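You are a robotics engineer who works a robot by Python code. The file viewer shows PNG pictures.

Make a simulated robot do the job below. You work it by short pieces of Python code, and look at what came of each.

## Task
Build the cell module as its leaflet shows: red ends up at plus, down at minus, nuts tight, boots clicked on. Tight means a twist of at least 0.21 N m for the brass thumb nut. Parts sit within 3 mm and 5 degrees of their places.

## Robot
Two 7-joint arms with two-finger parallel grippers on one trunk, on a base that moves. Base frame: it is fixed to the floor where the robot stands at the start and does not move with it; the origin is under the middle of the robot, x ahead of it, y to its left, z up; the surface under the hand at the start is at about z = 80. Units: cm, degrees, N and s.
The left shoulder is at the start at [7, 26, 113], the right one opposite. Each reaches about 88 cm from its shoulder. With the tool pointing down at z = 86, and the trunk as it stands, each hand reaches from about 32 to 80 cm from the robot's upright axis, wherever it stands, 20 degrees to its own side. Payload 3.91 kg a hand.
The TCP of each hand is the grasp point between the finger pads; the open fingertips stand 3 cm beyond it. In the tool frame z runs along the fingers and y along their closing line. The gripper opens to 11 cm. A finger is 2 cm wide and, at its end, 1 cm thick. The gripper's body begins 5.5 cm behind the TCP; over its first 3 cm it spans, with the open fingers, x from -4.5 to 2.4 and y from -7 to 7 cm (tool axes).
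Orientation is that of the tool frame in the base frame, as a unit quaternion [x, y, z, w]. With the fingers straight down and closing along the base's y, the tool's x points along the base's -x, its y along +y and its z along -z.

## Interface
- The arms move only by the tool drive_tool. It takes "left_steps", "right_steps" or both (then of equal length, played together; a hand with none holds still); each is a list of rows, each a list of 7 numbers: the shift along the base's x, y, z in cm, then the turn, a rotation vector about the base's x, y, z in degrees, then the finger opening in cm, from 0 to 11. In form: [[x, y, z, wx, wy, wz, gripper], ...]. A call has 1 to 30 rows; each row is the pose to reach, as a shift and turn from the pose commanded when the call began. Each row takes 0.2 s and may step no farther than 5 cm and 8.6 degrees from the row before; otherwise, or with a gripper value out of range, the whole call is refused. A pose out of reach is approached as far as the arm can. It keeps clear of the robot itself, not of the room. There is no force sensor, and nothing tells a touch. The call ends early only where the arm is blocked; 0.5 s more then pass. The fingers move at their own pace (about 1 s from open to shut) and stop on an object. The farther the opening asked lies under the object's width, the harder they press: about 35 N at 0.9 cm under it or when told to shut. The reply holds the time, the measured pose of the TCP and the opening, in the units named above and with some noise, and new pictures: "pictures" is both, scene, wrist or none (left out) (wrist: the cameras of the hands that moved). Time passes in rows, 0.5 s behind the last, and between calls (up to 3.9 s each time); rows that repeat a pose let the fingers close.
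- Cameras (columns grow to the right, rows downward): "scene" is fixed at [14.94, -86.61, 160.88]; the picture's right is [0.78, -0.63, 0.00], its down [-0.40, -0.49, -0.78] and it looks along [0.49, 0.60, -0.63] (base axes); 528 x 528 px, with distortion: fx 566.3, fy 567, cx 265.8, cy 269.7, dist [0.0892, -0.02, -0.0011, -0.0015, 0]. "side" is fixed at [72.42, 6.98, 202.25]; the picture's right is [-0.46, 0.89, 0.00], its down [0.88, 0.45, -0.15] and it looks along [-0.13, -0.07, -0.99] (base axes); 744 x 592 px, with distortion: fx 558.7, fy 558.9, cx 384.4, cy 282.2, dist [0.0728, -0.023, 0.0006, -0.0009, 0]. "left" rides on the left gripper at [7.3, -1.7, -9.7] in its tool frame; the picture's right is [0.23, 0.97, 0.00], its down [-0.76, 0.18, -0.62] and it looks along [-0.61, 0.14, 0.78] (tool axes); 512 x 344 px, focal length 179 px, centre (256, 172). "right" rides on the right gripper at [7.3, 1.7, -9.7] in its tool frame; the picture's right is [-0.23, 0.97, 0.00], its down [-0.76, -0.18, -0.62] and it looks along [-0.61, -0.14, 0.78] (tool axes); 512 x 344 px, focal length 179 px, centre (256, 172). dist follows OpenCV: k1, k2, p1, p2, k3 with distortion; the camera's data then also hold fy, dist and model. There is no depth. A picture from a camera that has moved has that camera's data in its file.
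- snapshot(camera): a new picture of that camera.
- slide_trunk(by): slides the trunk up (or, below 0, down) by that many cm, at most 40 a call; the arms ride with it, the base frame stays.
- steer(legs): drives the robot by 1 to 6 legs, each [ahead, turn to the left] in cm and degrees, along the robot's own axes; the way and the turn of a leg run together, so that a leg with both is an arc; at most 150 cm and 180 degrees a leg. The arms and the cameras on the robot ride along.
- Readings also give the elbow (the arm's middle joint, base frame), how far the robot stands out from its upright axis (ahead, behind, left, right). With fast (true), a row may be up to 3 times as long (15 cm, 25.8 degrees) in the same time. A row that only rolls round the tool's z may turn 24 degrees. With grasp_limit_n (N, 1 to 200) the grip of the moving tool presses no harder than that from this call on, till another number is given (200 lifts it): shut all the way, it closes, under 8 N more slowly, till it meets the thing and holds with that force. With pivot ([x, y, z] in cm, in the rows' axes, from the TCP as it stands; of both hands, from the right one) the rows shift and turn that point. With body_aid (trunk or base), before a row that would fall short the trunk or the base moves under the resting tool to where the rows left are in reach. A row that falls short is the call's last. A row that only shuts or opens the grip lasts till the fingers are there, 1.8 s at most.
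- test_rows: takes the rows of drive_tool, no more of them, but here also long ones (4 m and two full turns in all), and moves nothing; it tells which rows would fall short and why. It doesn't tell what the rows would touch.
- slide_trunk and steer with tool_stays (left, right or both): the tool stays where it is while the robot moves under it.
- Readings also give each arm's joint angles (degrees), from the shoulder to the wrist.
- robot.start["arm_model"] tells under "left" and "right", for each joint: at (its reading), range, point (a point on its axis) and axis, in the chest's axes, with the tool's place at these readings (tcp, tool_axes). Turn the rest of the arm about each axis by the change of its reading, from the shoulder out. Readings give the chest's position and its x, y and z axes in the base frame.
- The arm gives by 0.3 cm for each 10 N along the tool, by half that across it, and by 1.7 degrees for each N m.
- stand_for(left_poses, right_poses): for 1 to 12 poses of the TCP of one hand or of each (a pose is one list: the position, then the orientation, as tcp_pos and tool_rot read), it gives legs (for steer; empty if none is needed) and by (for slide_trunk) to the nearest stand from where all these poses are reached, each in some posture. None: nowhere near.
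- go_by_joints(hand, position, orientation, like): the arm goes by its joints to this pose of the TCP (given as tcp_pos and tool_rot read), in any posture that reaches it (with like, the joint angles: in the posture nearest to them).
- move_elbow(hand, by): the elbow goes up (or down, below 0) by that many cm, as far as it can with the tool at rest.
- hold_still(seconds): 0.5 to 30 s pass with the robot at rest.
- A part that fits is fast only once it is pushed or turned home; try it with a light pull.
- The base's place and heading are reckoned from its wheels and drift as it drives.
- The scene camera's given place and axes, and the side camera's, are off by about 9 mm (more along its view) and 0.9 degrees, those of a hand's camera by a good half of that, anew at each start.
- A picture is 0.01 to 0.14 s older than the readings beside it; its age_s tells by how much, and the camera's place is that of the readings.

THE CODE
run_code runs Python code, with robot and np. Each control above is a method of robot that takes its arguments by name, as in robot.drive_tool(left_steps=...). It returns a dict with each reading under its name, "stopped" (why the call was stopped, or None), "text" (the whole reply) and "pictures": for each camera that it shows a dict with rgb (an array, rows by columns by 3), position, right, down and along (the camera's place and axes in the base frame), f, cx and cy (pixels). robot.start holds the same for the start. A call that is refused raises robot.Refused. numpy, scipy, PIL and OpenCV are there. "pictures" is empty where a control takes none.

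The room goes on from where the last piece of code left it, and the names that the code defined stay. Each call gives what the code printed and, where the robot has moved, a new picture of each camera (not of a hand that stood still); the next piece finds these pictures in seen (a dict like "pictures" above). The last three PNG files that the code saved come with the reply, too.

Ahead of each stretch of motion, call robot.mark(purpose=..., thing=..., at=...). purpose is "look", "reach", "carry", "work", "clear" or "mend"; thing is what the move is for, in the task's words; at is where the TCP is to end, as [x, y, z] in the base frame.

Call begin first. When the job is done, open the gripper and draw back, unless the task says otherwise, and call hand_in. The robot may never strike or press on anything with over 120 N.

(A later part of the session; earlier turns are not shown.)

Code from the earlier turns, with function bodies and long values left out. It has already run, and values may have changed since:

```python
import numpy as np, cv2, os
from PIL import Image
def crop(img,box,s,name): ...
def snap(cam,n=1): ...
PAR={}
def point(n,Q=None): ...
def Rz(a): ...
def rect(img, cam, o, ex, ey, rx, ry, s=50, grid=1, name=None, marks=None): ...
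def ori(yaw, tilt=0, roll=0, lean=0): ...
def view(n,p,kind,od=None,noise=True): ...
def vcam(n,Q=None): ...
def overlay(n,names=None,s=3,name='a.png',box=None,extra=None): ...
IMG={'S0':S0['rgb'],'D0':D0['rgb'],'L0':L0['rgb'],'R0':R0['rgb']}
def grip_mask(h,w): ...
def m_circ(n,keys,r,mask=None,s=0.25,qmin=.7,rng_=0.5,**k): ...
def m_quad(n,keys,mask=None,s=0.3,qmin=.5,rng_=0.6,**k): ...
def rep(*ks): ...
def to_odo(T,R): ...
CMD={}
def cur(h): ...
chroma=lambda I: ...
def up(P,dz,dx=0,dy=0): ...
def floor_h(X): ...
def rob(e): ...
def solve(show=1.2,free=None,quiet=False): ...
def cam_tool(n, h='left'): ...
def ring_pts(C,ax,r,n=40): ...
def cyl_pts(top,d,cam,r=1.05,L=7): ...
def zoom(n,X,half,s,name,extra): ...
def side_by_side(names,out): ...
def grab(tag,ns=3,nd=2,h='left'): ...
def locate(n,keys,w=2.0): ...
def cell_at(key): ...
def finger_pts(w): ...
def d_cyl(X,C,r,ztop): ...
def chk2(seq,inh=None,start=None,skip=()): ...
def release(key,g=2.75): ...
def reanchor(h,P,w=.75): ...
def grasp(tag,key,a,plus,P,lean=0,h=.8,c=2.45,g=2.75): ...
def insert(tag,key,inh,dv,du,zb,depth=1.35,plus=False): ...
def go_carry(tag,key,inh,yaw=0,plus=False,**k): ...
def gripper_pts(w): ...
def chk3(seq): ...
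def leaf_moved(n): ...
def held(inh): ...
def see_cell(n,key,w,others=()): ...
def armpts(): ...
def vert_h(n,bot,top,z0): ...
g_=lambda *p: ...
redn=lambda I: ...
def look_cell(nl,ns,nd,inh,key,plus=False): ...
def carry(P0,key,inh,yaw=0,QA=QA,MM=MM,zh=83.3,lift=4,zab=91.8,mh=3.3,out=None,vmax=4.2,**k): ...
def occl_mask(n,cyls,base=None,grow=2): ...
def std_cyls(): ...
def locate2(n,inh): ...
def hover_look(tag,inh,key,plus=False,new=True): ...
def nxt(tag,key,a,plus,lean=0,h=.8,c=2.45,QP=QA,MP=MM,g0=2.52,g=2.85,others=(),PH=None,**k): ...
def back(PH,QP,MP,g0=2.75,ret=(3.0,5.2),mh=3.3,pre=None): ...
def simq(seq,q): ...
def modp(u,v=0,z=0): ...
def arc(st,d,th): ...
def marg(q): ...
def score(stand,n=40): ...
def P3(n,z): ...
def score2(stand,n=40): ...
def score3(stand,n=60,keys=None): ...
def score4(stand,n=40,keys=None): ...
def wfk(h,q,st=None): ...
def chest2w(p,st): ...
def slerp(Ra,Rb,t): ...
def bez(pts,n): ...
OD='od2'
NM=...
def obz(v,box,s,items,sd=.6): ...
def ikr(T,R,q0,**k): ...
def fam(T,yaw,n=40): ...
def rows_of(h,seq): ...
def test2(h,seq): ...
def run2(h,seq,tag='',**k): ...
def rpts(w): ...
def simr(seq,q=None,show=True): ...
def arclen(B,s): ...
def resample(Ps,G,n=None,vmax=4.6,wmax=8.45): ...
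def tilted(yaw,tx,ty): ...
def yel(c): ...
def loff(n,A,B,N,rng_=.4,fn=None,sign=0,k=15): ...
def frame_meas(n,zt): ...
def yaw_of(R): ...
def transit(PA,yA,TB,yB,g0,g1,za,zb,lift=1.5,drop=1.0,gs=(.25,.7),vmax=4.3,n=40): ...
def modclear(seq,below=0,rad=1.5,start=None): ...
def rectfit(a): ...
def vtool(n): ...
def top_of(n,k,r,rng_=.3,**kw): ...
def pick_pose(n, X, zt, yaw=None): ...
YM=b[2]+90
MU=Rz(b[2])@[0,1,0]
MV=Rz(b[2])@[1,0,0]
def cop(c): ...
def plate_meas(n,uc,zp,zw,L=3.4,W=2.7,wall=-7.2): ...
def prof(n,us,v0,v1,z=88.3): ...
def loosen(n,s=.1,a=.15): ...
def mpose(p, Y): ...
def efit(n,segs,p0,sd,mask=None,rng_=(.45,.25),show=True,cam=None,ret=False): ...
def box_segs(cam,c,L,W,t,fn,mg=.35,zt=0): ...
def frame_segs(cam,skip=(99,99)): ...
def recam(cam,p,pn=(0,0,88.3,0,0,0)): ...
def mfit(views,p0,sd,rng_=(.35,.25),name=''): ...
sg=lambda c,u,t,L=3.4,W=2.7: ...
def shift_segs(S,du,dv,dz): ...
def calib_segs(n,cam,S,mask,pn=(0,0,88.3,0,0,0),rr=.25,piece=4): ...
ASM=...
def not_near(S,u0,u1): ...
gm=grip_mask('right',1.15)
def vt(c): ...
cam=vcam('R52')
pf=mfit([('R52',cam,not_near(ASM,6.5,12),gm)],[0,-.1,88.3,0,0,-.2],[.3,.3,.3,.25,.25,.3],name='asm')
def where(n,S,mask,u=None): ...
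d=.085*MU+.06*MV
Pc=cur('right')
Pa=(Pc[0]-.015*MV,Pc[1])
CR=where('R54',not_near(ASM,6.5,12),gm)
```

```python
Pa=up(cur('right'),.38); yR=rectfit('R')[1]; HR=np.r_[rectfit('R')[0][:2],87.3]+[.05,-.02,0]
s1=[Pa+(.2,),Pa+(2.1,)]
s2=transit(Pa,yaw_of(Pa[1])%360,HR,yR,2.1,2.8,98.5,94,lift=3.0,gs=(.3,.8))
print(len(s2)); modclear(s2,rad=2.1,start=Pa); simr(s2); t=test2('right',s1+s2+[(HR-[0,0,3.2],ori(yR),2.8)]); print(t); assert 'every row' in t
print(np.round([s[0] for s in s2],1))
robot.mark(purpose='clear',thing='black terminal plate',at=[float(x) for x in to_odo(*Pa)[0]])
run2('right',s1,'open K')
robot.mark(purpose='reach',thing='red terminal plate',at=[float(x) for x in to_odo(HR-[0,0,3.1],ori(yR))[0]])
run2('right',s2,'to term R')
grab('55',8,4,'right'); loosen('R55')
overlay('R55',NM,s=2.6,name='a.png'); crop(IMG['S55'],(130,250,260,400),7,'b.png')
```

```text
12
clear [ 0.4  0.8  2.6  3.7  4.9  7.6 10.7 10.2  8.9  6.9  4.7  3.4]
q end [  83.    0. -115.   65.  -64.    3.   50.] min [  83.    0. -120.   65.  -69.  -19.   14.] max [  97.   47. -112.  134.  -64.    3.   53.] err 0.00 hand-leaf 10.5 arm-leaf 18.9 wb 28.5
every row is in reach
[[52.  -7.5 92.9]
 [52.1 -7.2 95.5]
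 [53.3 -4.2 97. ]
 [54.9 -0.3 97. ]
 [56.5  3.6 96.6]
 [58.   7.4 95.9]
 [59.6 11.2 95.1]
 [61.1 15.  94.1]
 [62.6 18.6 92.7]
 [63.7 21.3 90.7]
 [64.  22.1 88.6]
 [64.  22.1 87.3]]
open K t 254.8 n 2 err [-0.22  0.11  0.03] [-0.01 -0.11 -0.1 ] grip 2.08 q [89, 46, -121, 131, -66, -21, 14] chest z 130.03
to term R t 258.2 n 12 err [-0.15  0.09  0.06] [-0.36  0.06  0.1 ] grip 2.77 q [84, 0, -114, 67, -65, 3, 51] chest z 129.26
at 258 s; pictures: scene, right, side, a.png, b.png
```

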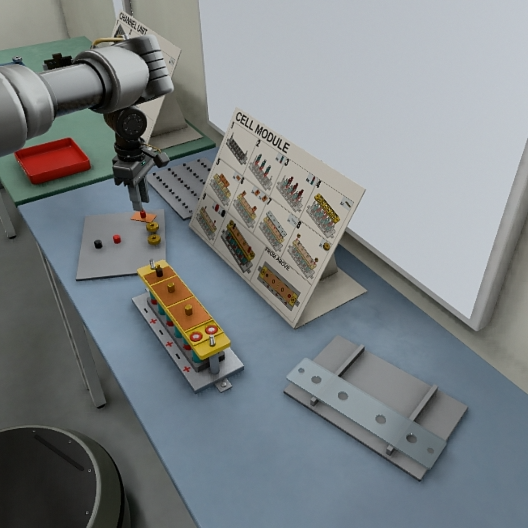

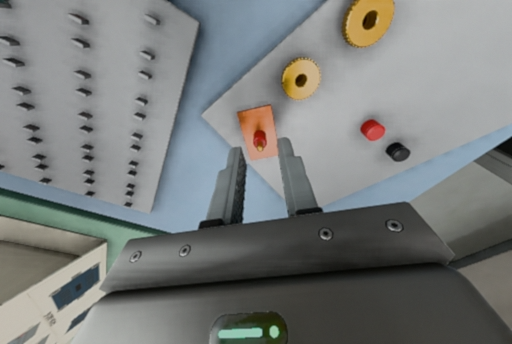

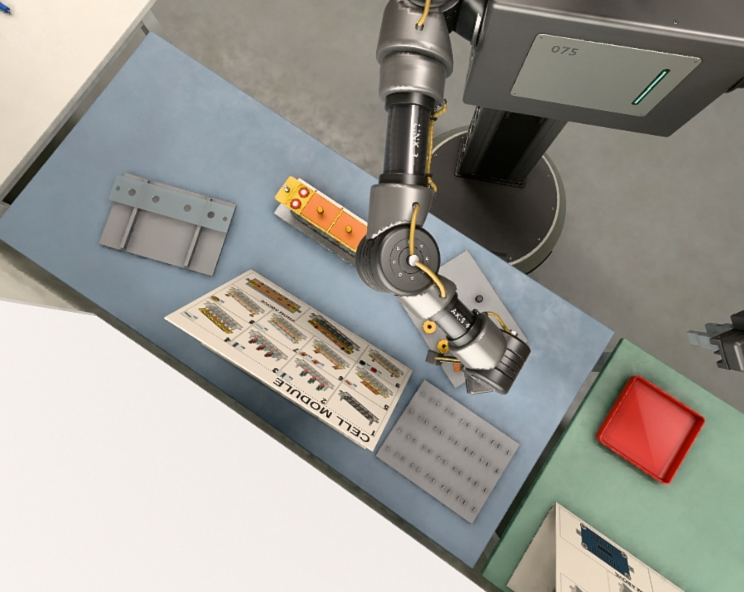

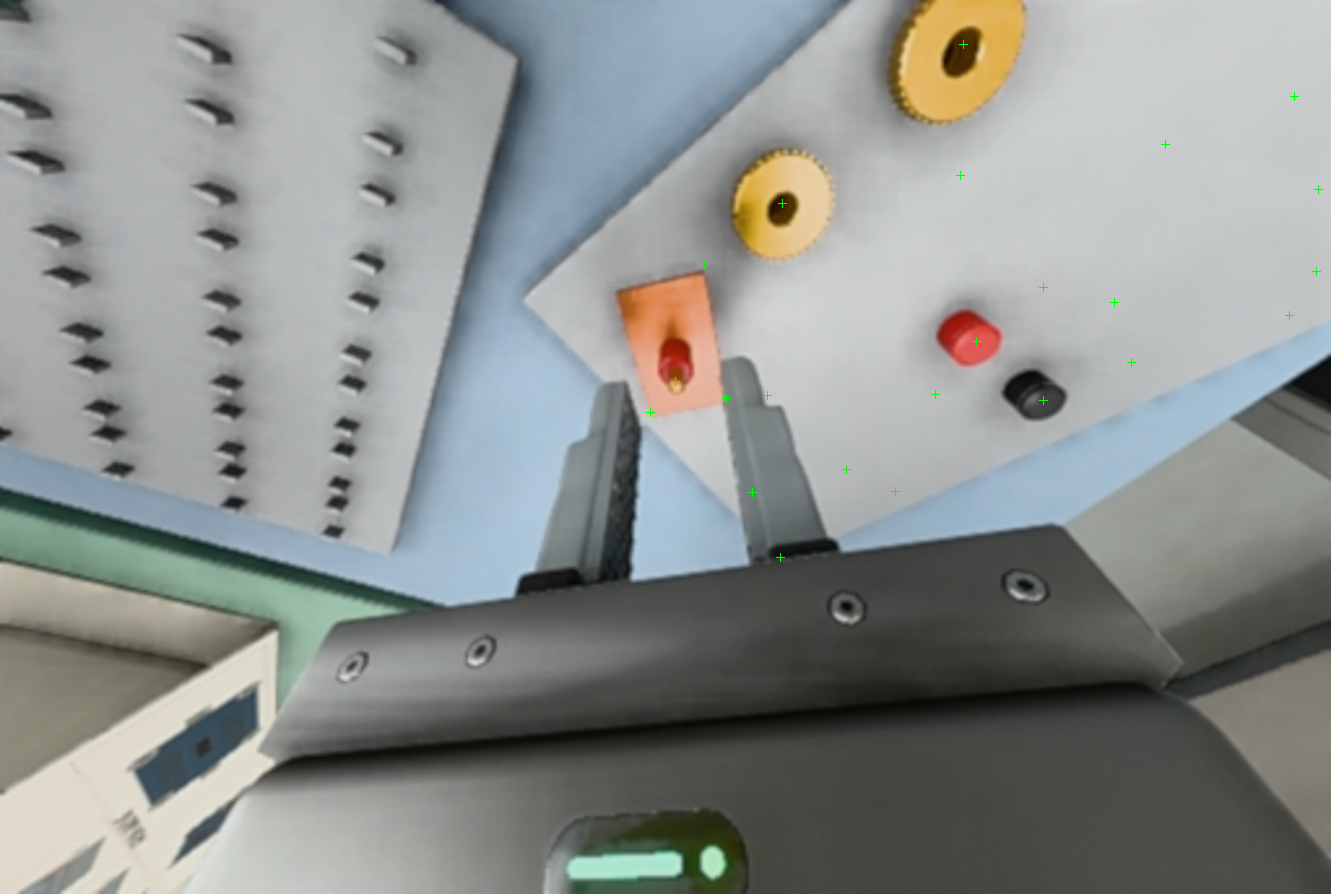

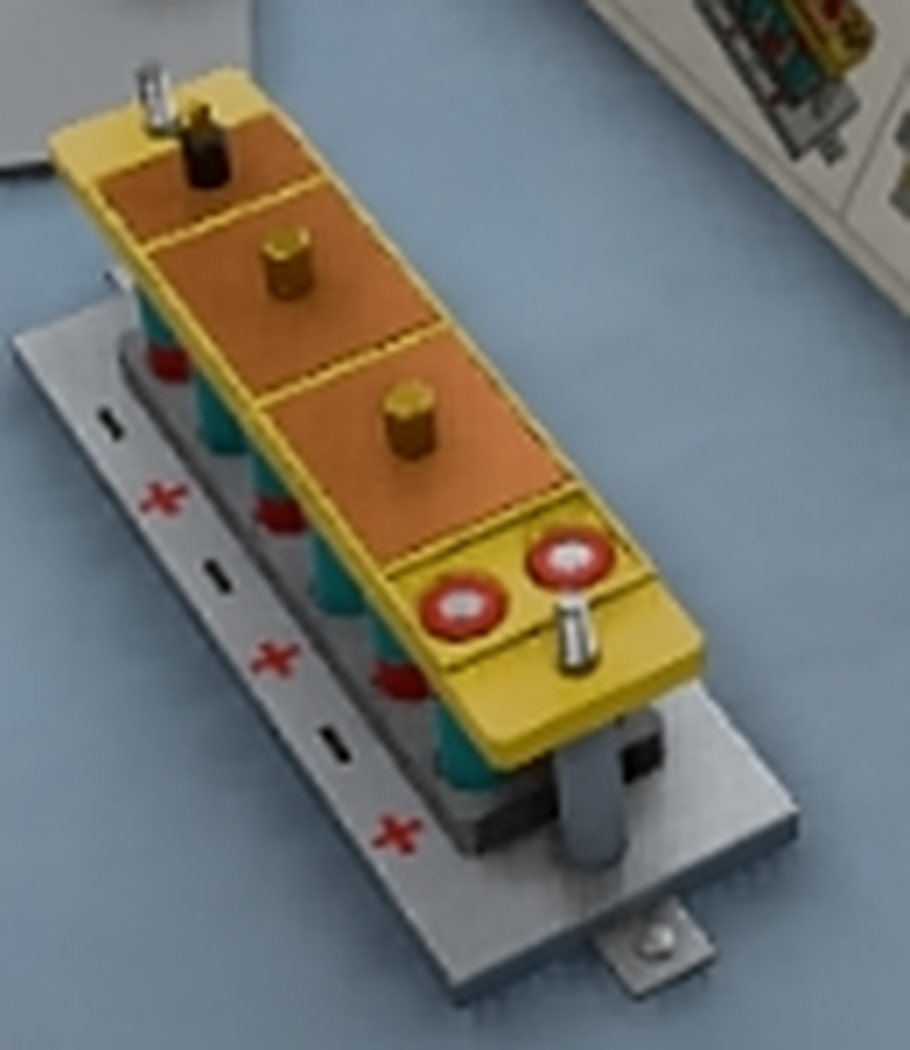

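```python
gm=grip_mask('right',2.8)
print(m_quad('R55',['pR%d'%i for i in range(4)],mask=gm,fn=chroma,rng_=.45))
print(m_circ('R55',['nutA','nutB'],.43,rng_=.3),m_circ('R55',['bootR','bootK'],.75,rng_=.3)); obz('R55',(0,0),2.6,{'tr2':(523,299),'termR':(676,386)},.6)
solve(quiet=True); rep('od2','c_right','v_R55','zpl','zterm','znut','zboot'); print(rectfit('R'),point('termR'),vtool('R55')[0])
PG=pick_pose('R55',(point('termR')+rectfit('R')[0])/2,81.2,rectfit('R')[1])
assert np.linalg.norm((PG[0]-cur('right')[0])[:2])<.5
run2('right',[up(PG,1.8)+(2.7,),up(PG,.5)+(2.4,),PG+(2.4,),PG+(0.2,)],'grip R')
grab('55g',3,0,'right'); crop(IMG['R55g'],(185,70,385,200),7,'a.png')
Pc=cur('right'); H=modp(-9,0,92.05)+[.08,-.1,0]
s2=transit(Pc,yaw_of(Pc[1])%360,H,YM+90-.1,.2,.2,98,98.5,lift=2.0,drop=1.0)
print(len(s2)); modclear(s2,below=1.1,rad=2.2); simr(s2); t=test2('right',s2+[(H-[0,0,1],ori(YM+90),.2)]); print(t); print(np.round([s[0] for s in s2],1))
```

```text
['pR0', 'pR1', 'pR2']
[('nutA', np.float64(0.46)), ('nutB', np.float64(0.44))] [('bootR', np.float64(0.78)), ('bootK', np.float64(0.77))]
od2 [0.1  0.57 0.15] [0.05 0.05 0.06]
c_right [-0.33 -0.43 -0.36  0.19  0.14  0.17] [0.03 0.04 0.05 0.06 0.05 0.04]
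v_R55 [-0.02 -0.09 -0.05 -0.11  0.05 -0.01] [0.05 0.05 0.05 0.13 0.12 0.1 ]
zpl [80.96] [0.05]
zterm [83.46] [0.08]
znut [82.18] [0.06]
zboot [82.1] [0.06]
(array([63.98, 22.14, 80.96]), np.float64(124.9241133191236), np.float64(5.39360453804114), np.float64(3.215446515918441)) [63.99 22.14 83.46] [64.   22.02 87.3 ]
correction [-0.02  0.12 -3.18]
grip R t 259.7 n 4 err [-0.03  0.13  0.08] [-0.1   0.05 -0.27] grip 1.15 q [80, -1, -116, 62, -63, 3, 49] chest z 129.26
17
clear [-0.5  1.2  3.9  7.1  9.5 10.9  9.3  6.4  4.4  3.7  3.8  5.1  4.7  4.   1.9  0.5  0. ]
q end [  95.   82. -124.  130.  -67.  -18.  -23.] min [  81.   -0. -124.   65.  -74.  -18.  -23.] max [ 101.   83. -110.  136.  -64.    3.   52.] err 0.00 hand-leaf 9.7 arm-leaf 18.2 wb 28.4
every row is in reach
[[ 64.   22.2  85.5]
 [ 64.   22.1  88.1]
 [ 63.6  20.8  91.4]
 [ 62.7  17.8  94. ]
 [ 61.7  14.1  95.6]
 [ 60.5  10.3  96.5]
 [ 59.4   6.4  97.1]
 [ 58.2   2.4  97.5]
 [ 57.1  -1.6  97.7]
 [ 55.9  -5.5  97.8]
 [ 54.8  -9.5  97.8]
 [ 53.6 -13.4  97.6]
 [ 52.5 -17.4  97.3]
 [ 51.3 -21.3  96.6]
 [ 50.4 -24.3  95.2]
 [ 50.1 -25.4  93.3]
 [ 50.1 -25.4  92. ]]
at 260 s; pictures: scene, right, side, a.png
```

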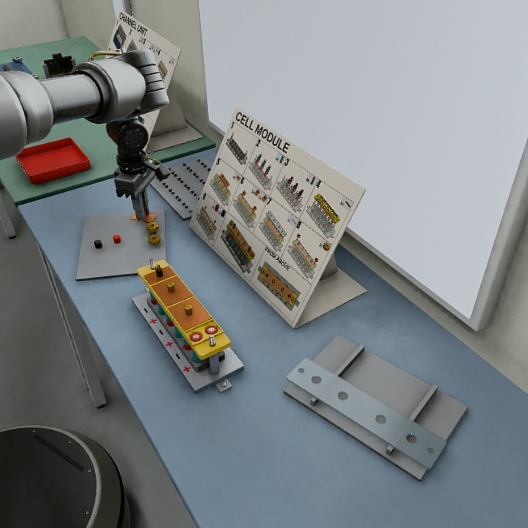

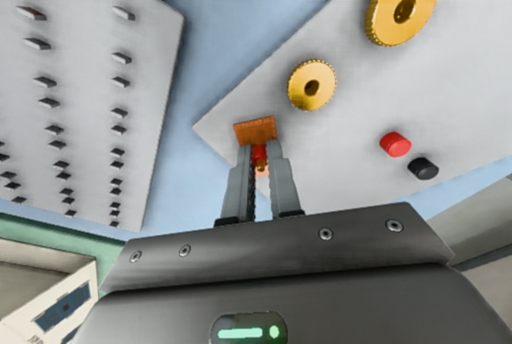

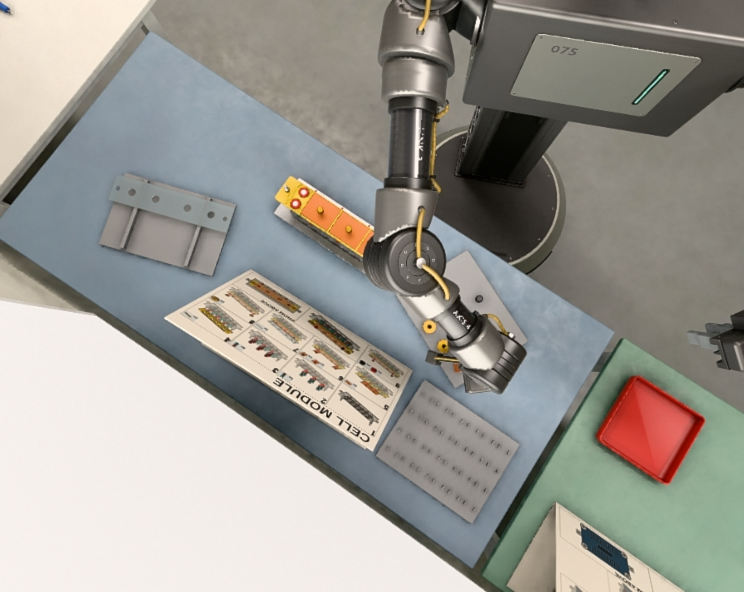

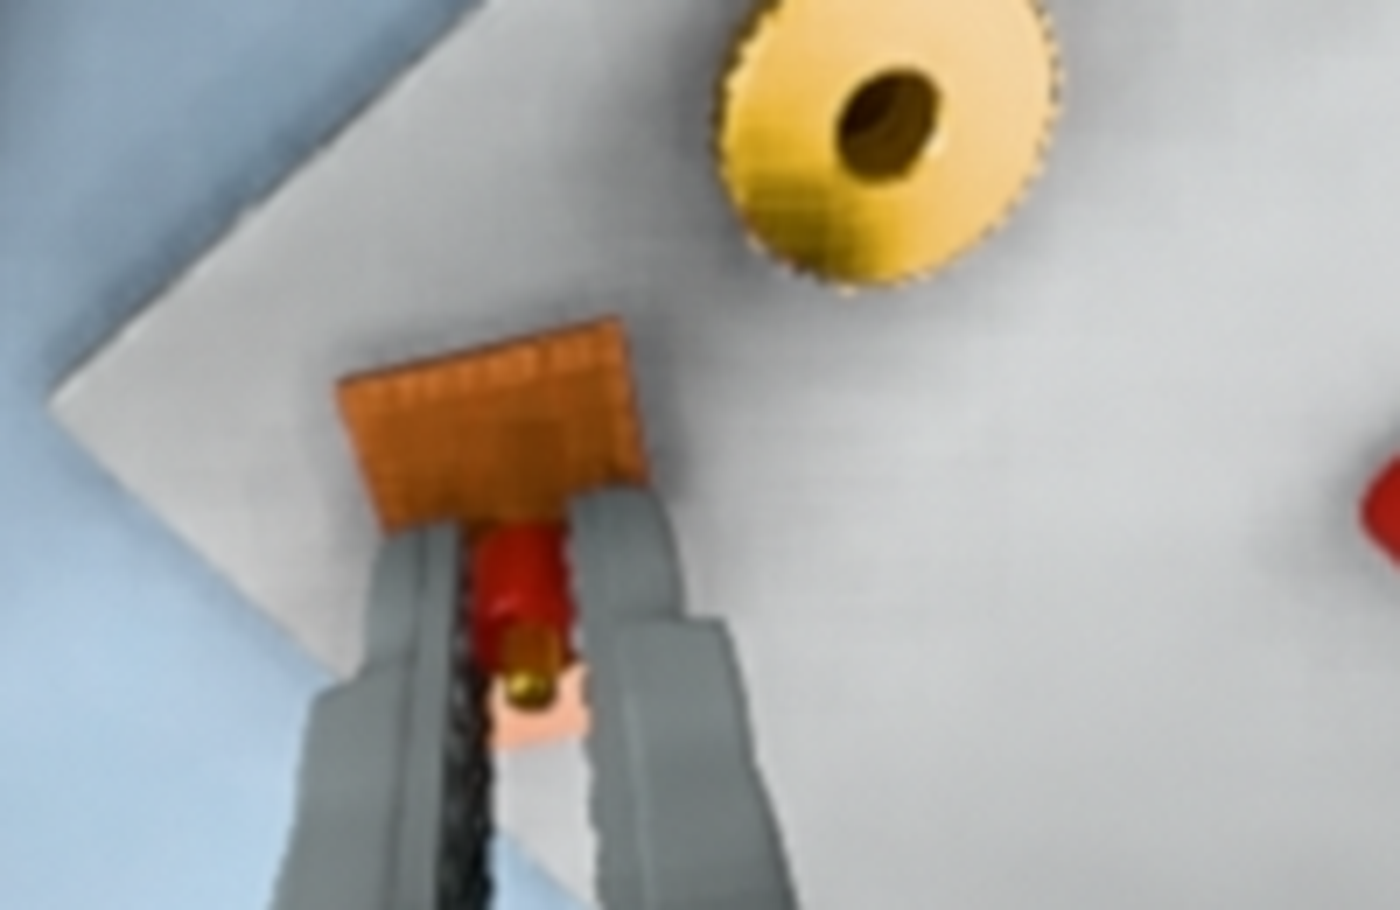

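```python
robot.mark(purpose='carry',thing='red terminal plate',at=[float(x) for x in to_odo(H-[0,0,.55],ori(YM))[0]])
run2('right',s2,'carry R')
gm=grip_mask('right',1.15)
CR=where('R56',not_near(ASM,-11.5,-6),gm); crop(IMG['R56'],(150,70,360,200),7,'a.png')
pf=mfit([('R56',vcam('R56'),not_near(ASM,-11.5,-6),gm)],[0,-.1,88.3,0,0,-.2],[.3,.3,.3,.25,.25,.3],name='asm')
ims=[rect(IMG['R56'],CR,modp(0,0,z),MU,MV,(-14.5,-5),(-3.6,3.6),s=80) for z in (88.38,vt(CR)[0][2]-.32)]; Image.fromarray(np.hstack(ims)).save('c.png')
```

```text
carry R t 264.4 n 17 err [-0.12  0.13  0.03] [-0.12 -0.11 -0.29] grip 1.15 q [93, 82, -122, 131, -67, -18, -22] chest z 129.37
R56 tip (array([-9.07, -0.03, 89.19]), np.float64(89.85))
asm [0.103, -0.063, 88.211, 0.062, -0.078, 0.048, 0.155] sd [0.01, 0.01, 0.02, 0.18, 0.07, 0.05, 0.07] [('R56', 0, -0.06), ('R56', 1, 0.1), ('R56', 2, 0.24), ('R56', 3, 0.15), ('R56', 4, -0.06), ('R56', 5, 0.06), ('R56', 6, 0.01), ('R56', 7, -0.16), ('R56', 8, 0.34), ('R56', 9, -0.04), ('R56', 10, 0.18), ('R56', 11, 0.14), ('R56', 12, 0.08), ('R56', 13, 0.1), ('R56', 14, 0.12), ('R56', 15, -0.39), ('R56', 16, -0.01), ('R56', 17, 0.04), ('R56', 18, -0.39), ('R56', 19, -0.02), ('R56', 20, -0.32)]
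at 264 s; pictures: scene, right, side, a.png, c.png
```

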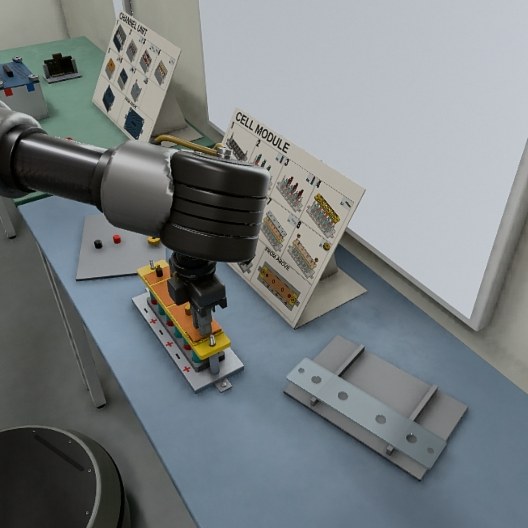

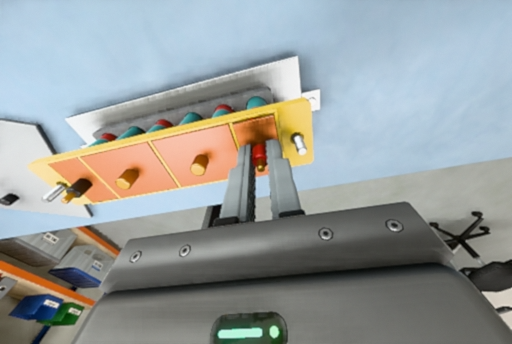

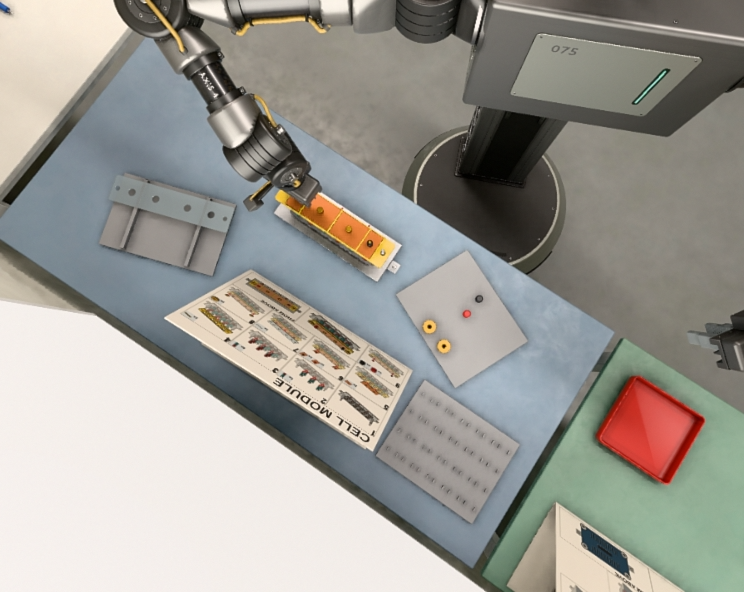

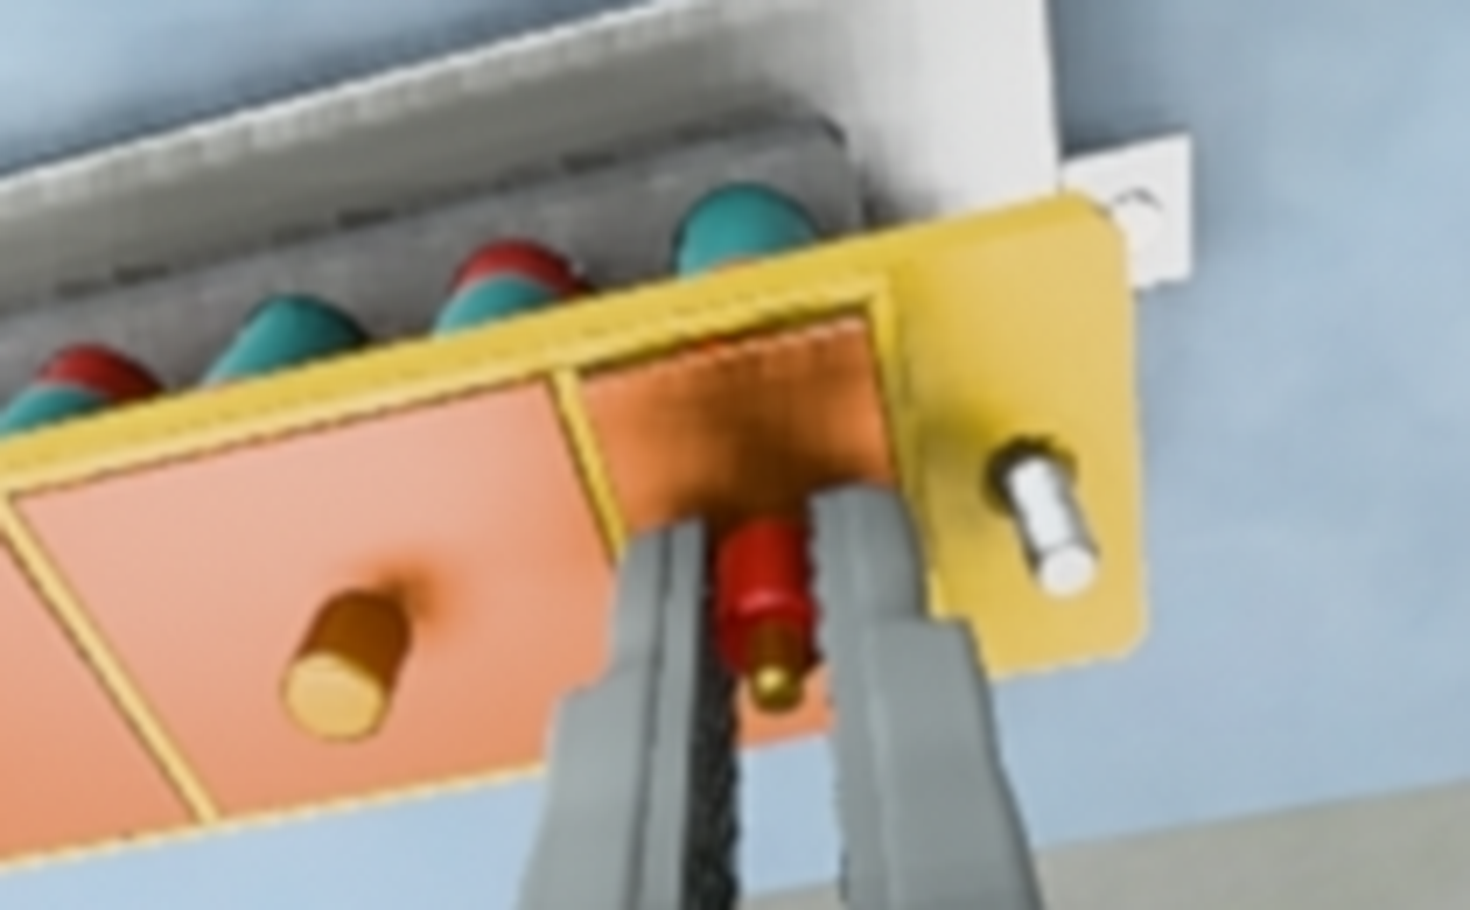

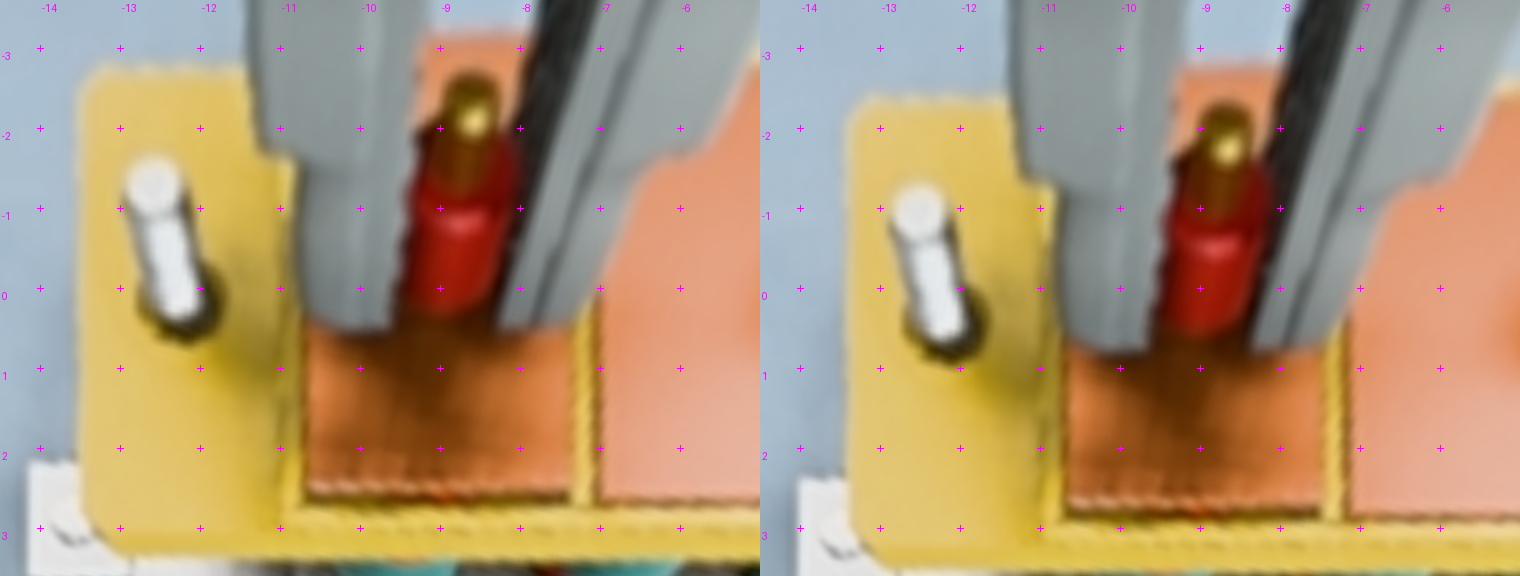

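```python
Pc=cur('right'); Pa=(Pc[0]+.065*MV+.02*MU,Rz(.12)@Pc[1])
run2('right',[up(Pa,-.17)+(.2,)],'lower R')
CR=where('R57',not_near(ASM,-11.5,-6),gm); crop(IMG['R57'],(150,70,360,200),7,'a.png')
```

```text
lower R t 265.7 n 1 err [-0.19  0.12 -0.07] [-0.12 -0.11 -0.41] grip 1.15 q [93, 82, -122, 130, -67, -18, -22] chest z 129.37
R57 tip (array([-9.09,  0.05, 89.04]), np.float64(89.84))
at 266 s; pictures: scene, side, a.png
```

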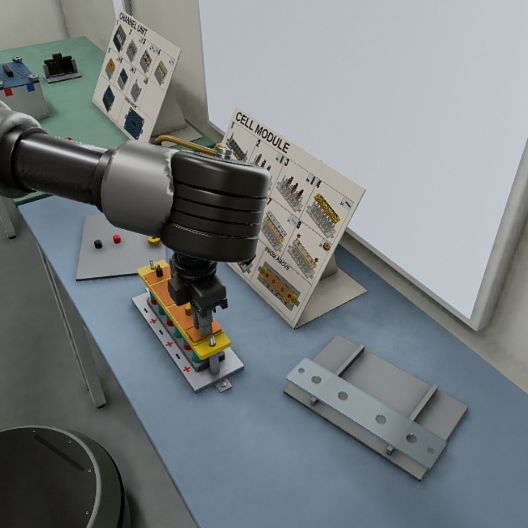

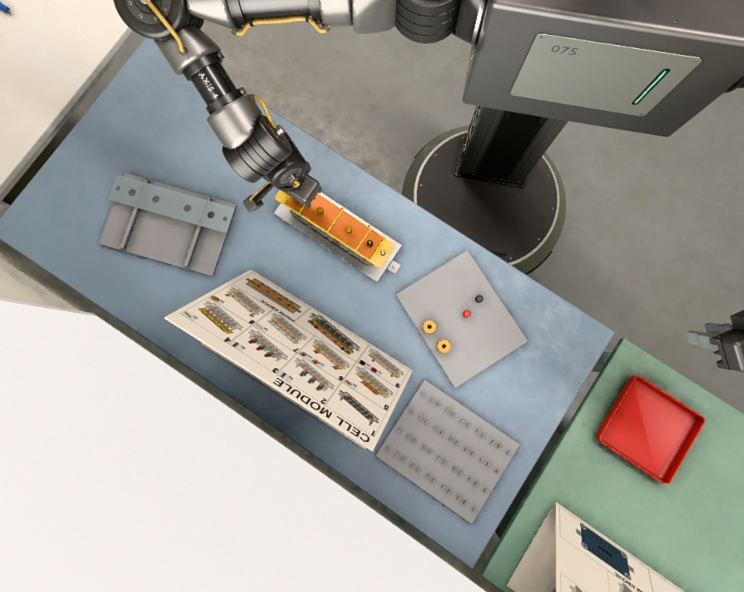

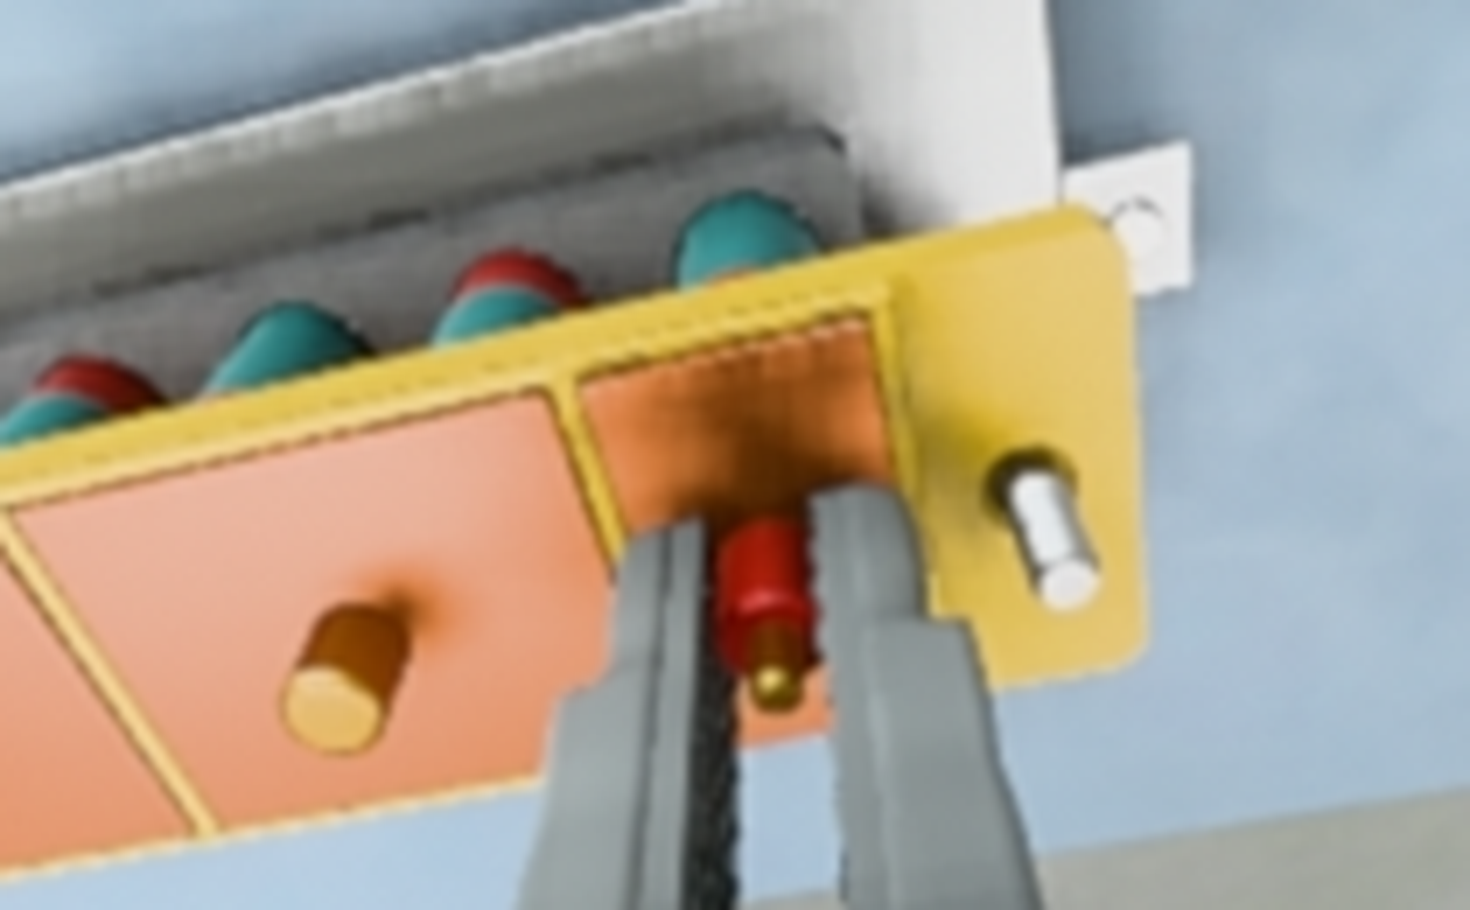

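```python
Pc=cur('right'); Pa=(Pc[0]+.015*MU,Pc[1])
run2('right',[up(Pa,dz)+(.2,) for dz in (-.15,-.35,-.55,-.72)],'set R')
CR=where('R58',not_near(ASM,-11.5,-6),gm); crop(IMG['R58'],(150,70,360,200),7,'a.png'); view('S58',snap('scene',6),'scene'); crop(IMG['S58'],(150,280,250,380),9,'b.png')
```

```text
set R t 266.8 n 4 err [-0.14  0.23  0.33] [-0.12 -0.11 -0.41] grip 1.15 q [92, 82, -122, 130, -66, -19, -23] chest z 129.19
R58 tip (array([-9.02, -0.04, 88.59]), np.float64(89.66))
at 267 s; pictures: scene, right, side, a.png, b.png
```

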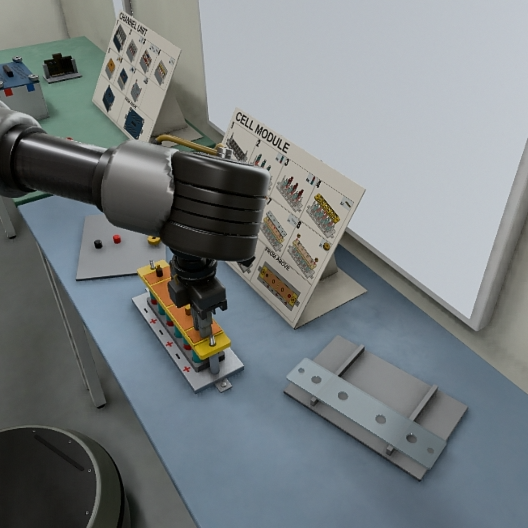

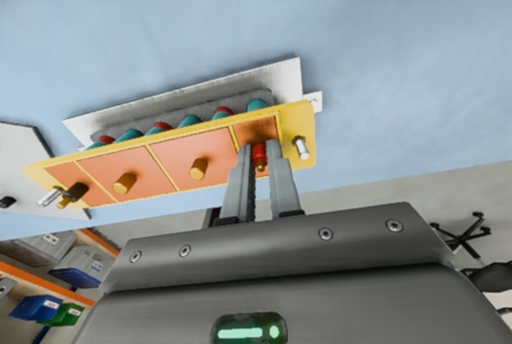

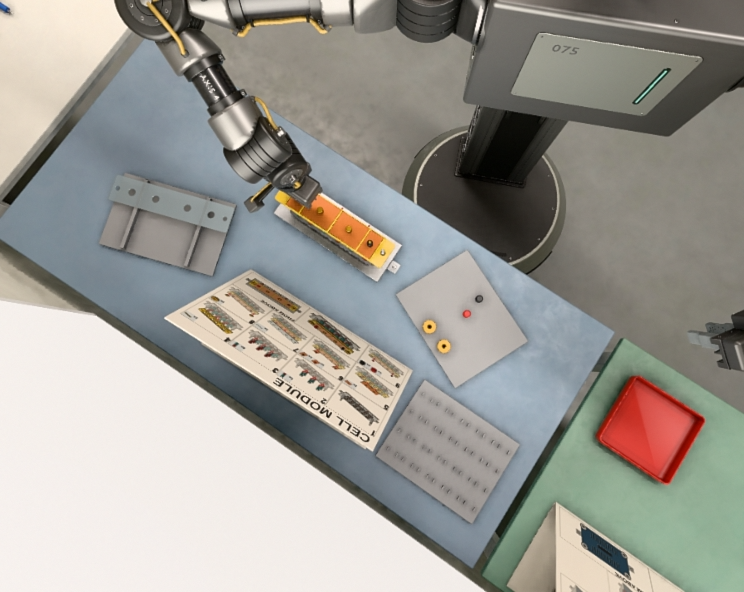

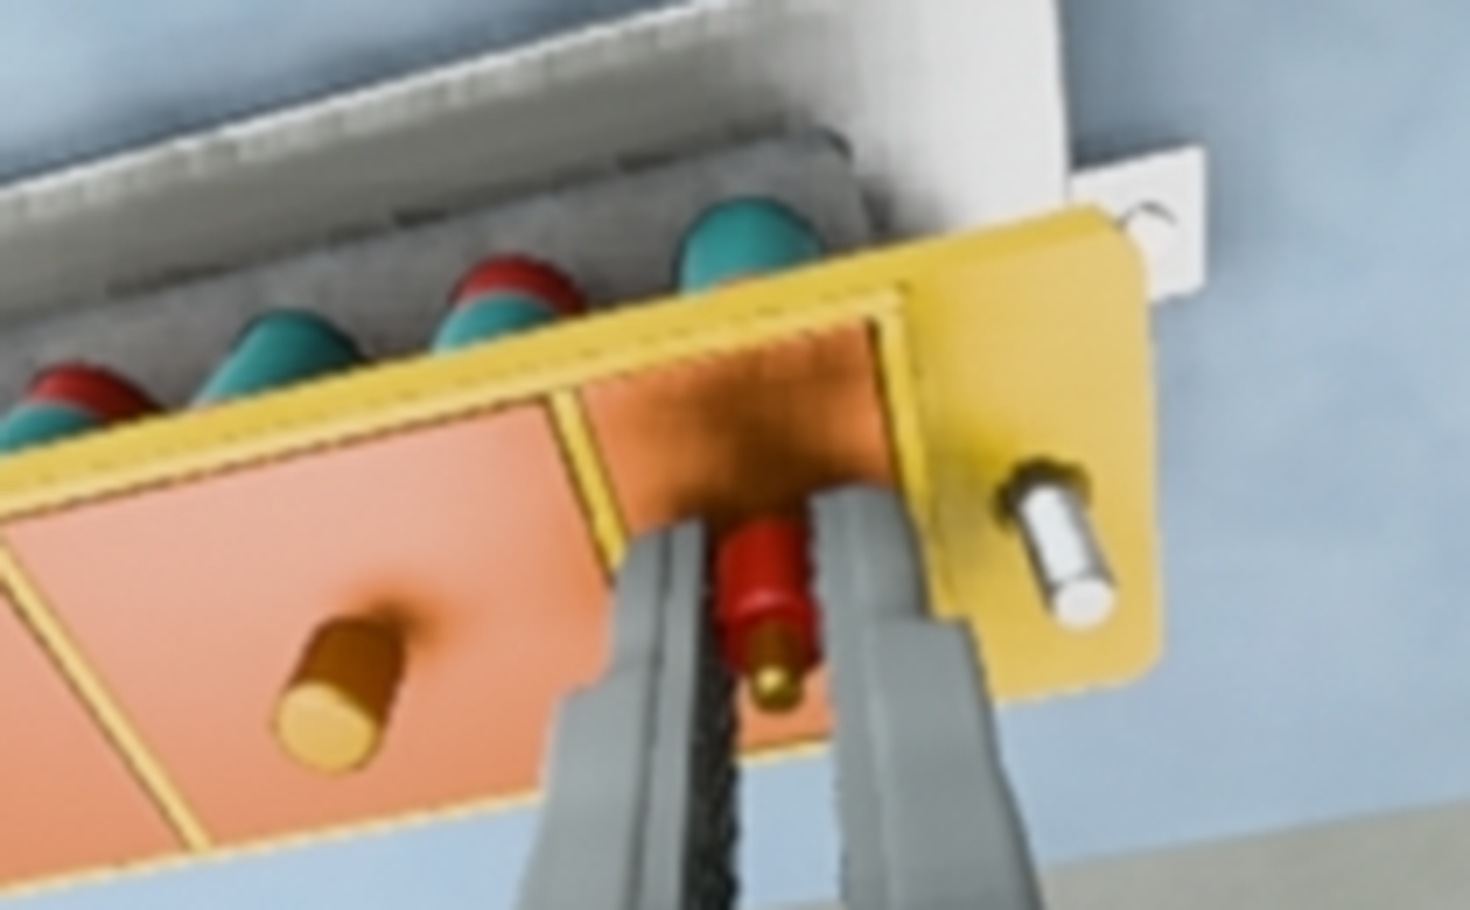

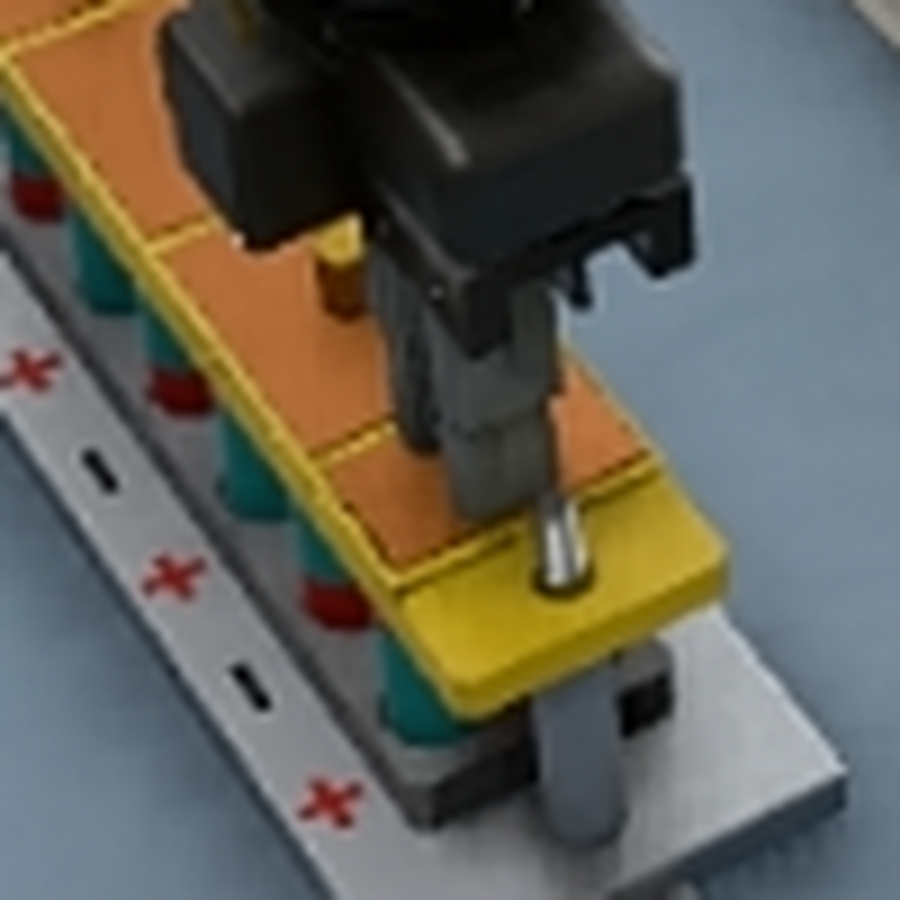

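```python
cv=PAR['cover']; print(cv,PAR['zcv']); YC=cv[2]+90; HC=np.array([cv[0]+.15,cv[1]-.05,87.3])
Pa=up(cur('right'),.3); s1=[Pa+(.2,),Pa+(2.1,)]
s2=transit(Pa,yaw_of(Pa[1])%360,HC,YC,2.1,7.6,98.5,94,lift=3.0,gs=(.25,.8))
print(len(s2)); modclear(s2,rad=2.1,start=Pa); simr(s2); t=test2('right',s1+s2+[(HC-[0,0,2.6],ori(YC),7.4)]); print(t); assert 'every row' in t
print(np.round([np.r_[s[0],s[2]] for s in s2],1))
robot.mark(purpose='clear',thing='red terminal plate',at=[float(x) for x in to_odo(*Pa)[0]])
run2('right',s1,'open R')
robot.mark(purpose='reach',thing='clear cover',at=[float(x) for x in to_odo(HC-[0,0,2.4],ori(YC))[0]])
run2('right',s2,'to cover')
grab('59',12,12,'right'); loosen('R59')
overlay('R59',['cv%d'%i for i in range(6)],s=2.6,name='a.png'); crop(IMG['S59'],(130,250,260,400),7,'b.png'); crop(IMG['D59'],(265,165,415,290),7,'c.png')
```

```text
[ 63.19 -50.86  11.59] [82.56]
14
clear [ 0.3  0.6  2.4  3.6  4.1  5.6  6.8  8.9 10.6  9.7  8.4  6.7  4.6  3.4]
q end [  84.   77. -125.   61.  -52.   18.   -5.] min [  84.   77. -125.   61.  -79.  -17.  -22.] max [ 103.   92. -115.  133.  -52.   18.   -5.] err 0.00 hand-leaf 15.1 arm-leaf 25.2 wb 21.3
every row is in reach
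[[ 50.2 -25.4  92.8   2.1]
 [ 50.2 -25.5  95.2   2.1]
 [ 51.3 -27.4  96.8   2.1]
 [ 52.7 -30.2  97.1   2.1]
 [ 54.1 -32.9  96.9   2.5]
 [ 55.5 -35.6  96.5   3.5]
 [ 56.8 -38.3  95.9   4.4]
 [ 58.2 -41.   95.3   5.3]
 [ 59.6 -43.6  94.5   6.3]
 [ 60.9 -46.2  93.5   7.2]
 [ 62.2 -48.7  92.2   7.6]
 [ 63.  -50.3  90.6   7.6]
 [ 63.3 -50.9  88.5   7.6]
 [ 63.3 -50.9  87.3   7.6]]
open R t 267.5 n 2 err [-0.27 -0.   -0.06] [-0.01 -0.11 -0.41] grip 2.08 q [92, 82, -122, 130, -66, -19, -23] chest z 129.28
to cover t 270.8 n 14 err [-0.13  0.06  0.04] [-0.39 -0.12 -0.24] grip 7.58 q [81, 78, -121, 62, -54, 16, -5] chest z 129.42
at 271 s; pictures: scene, right, side, a.png, b.png, c.png
```

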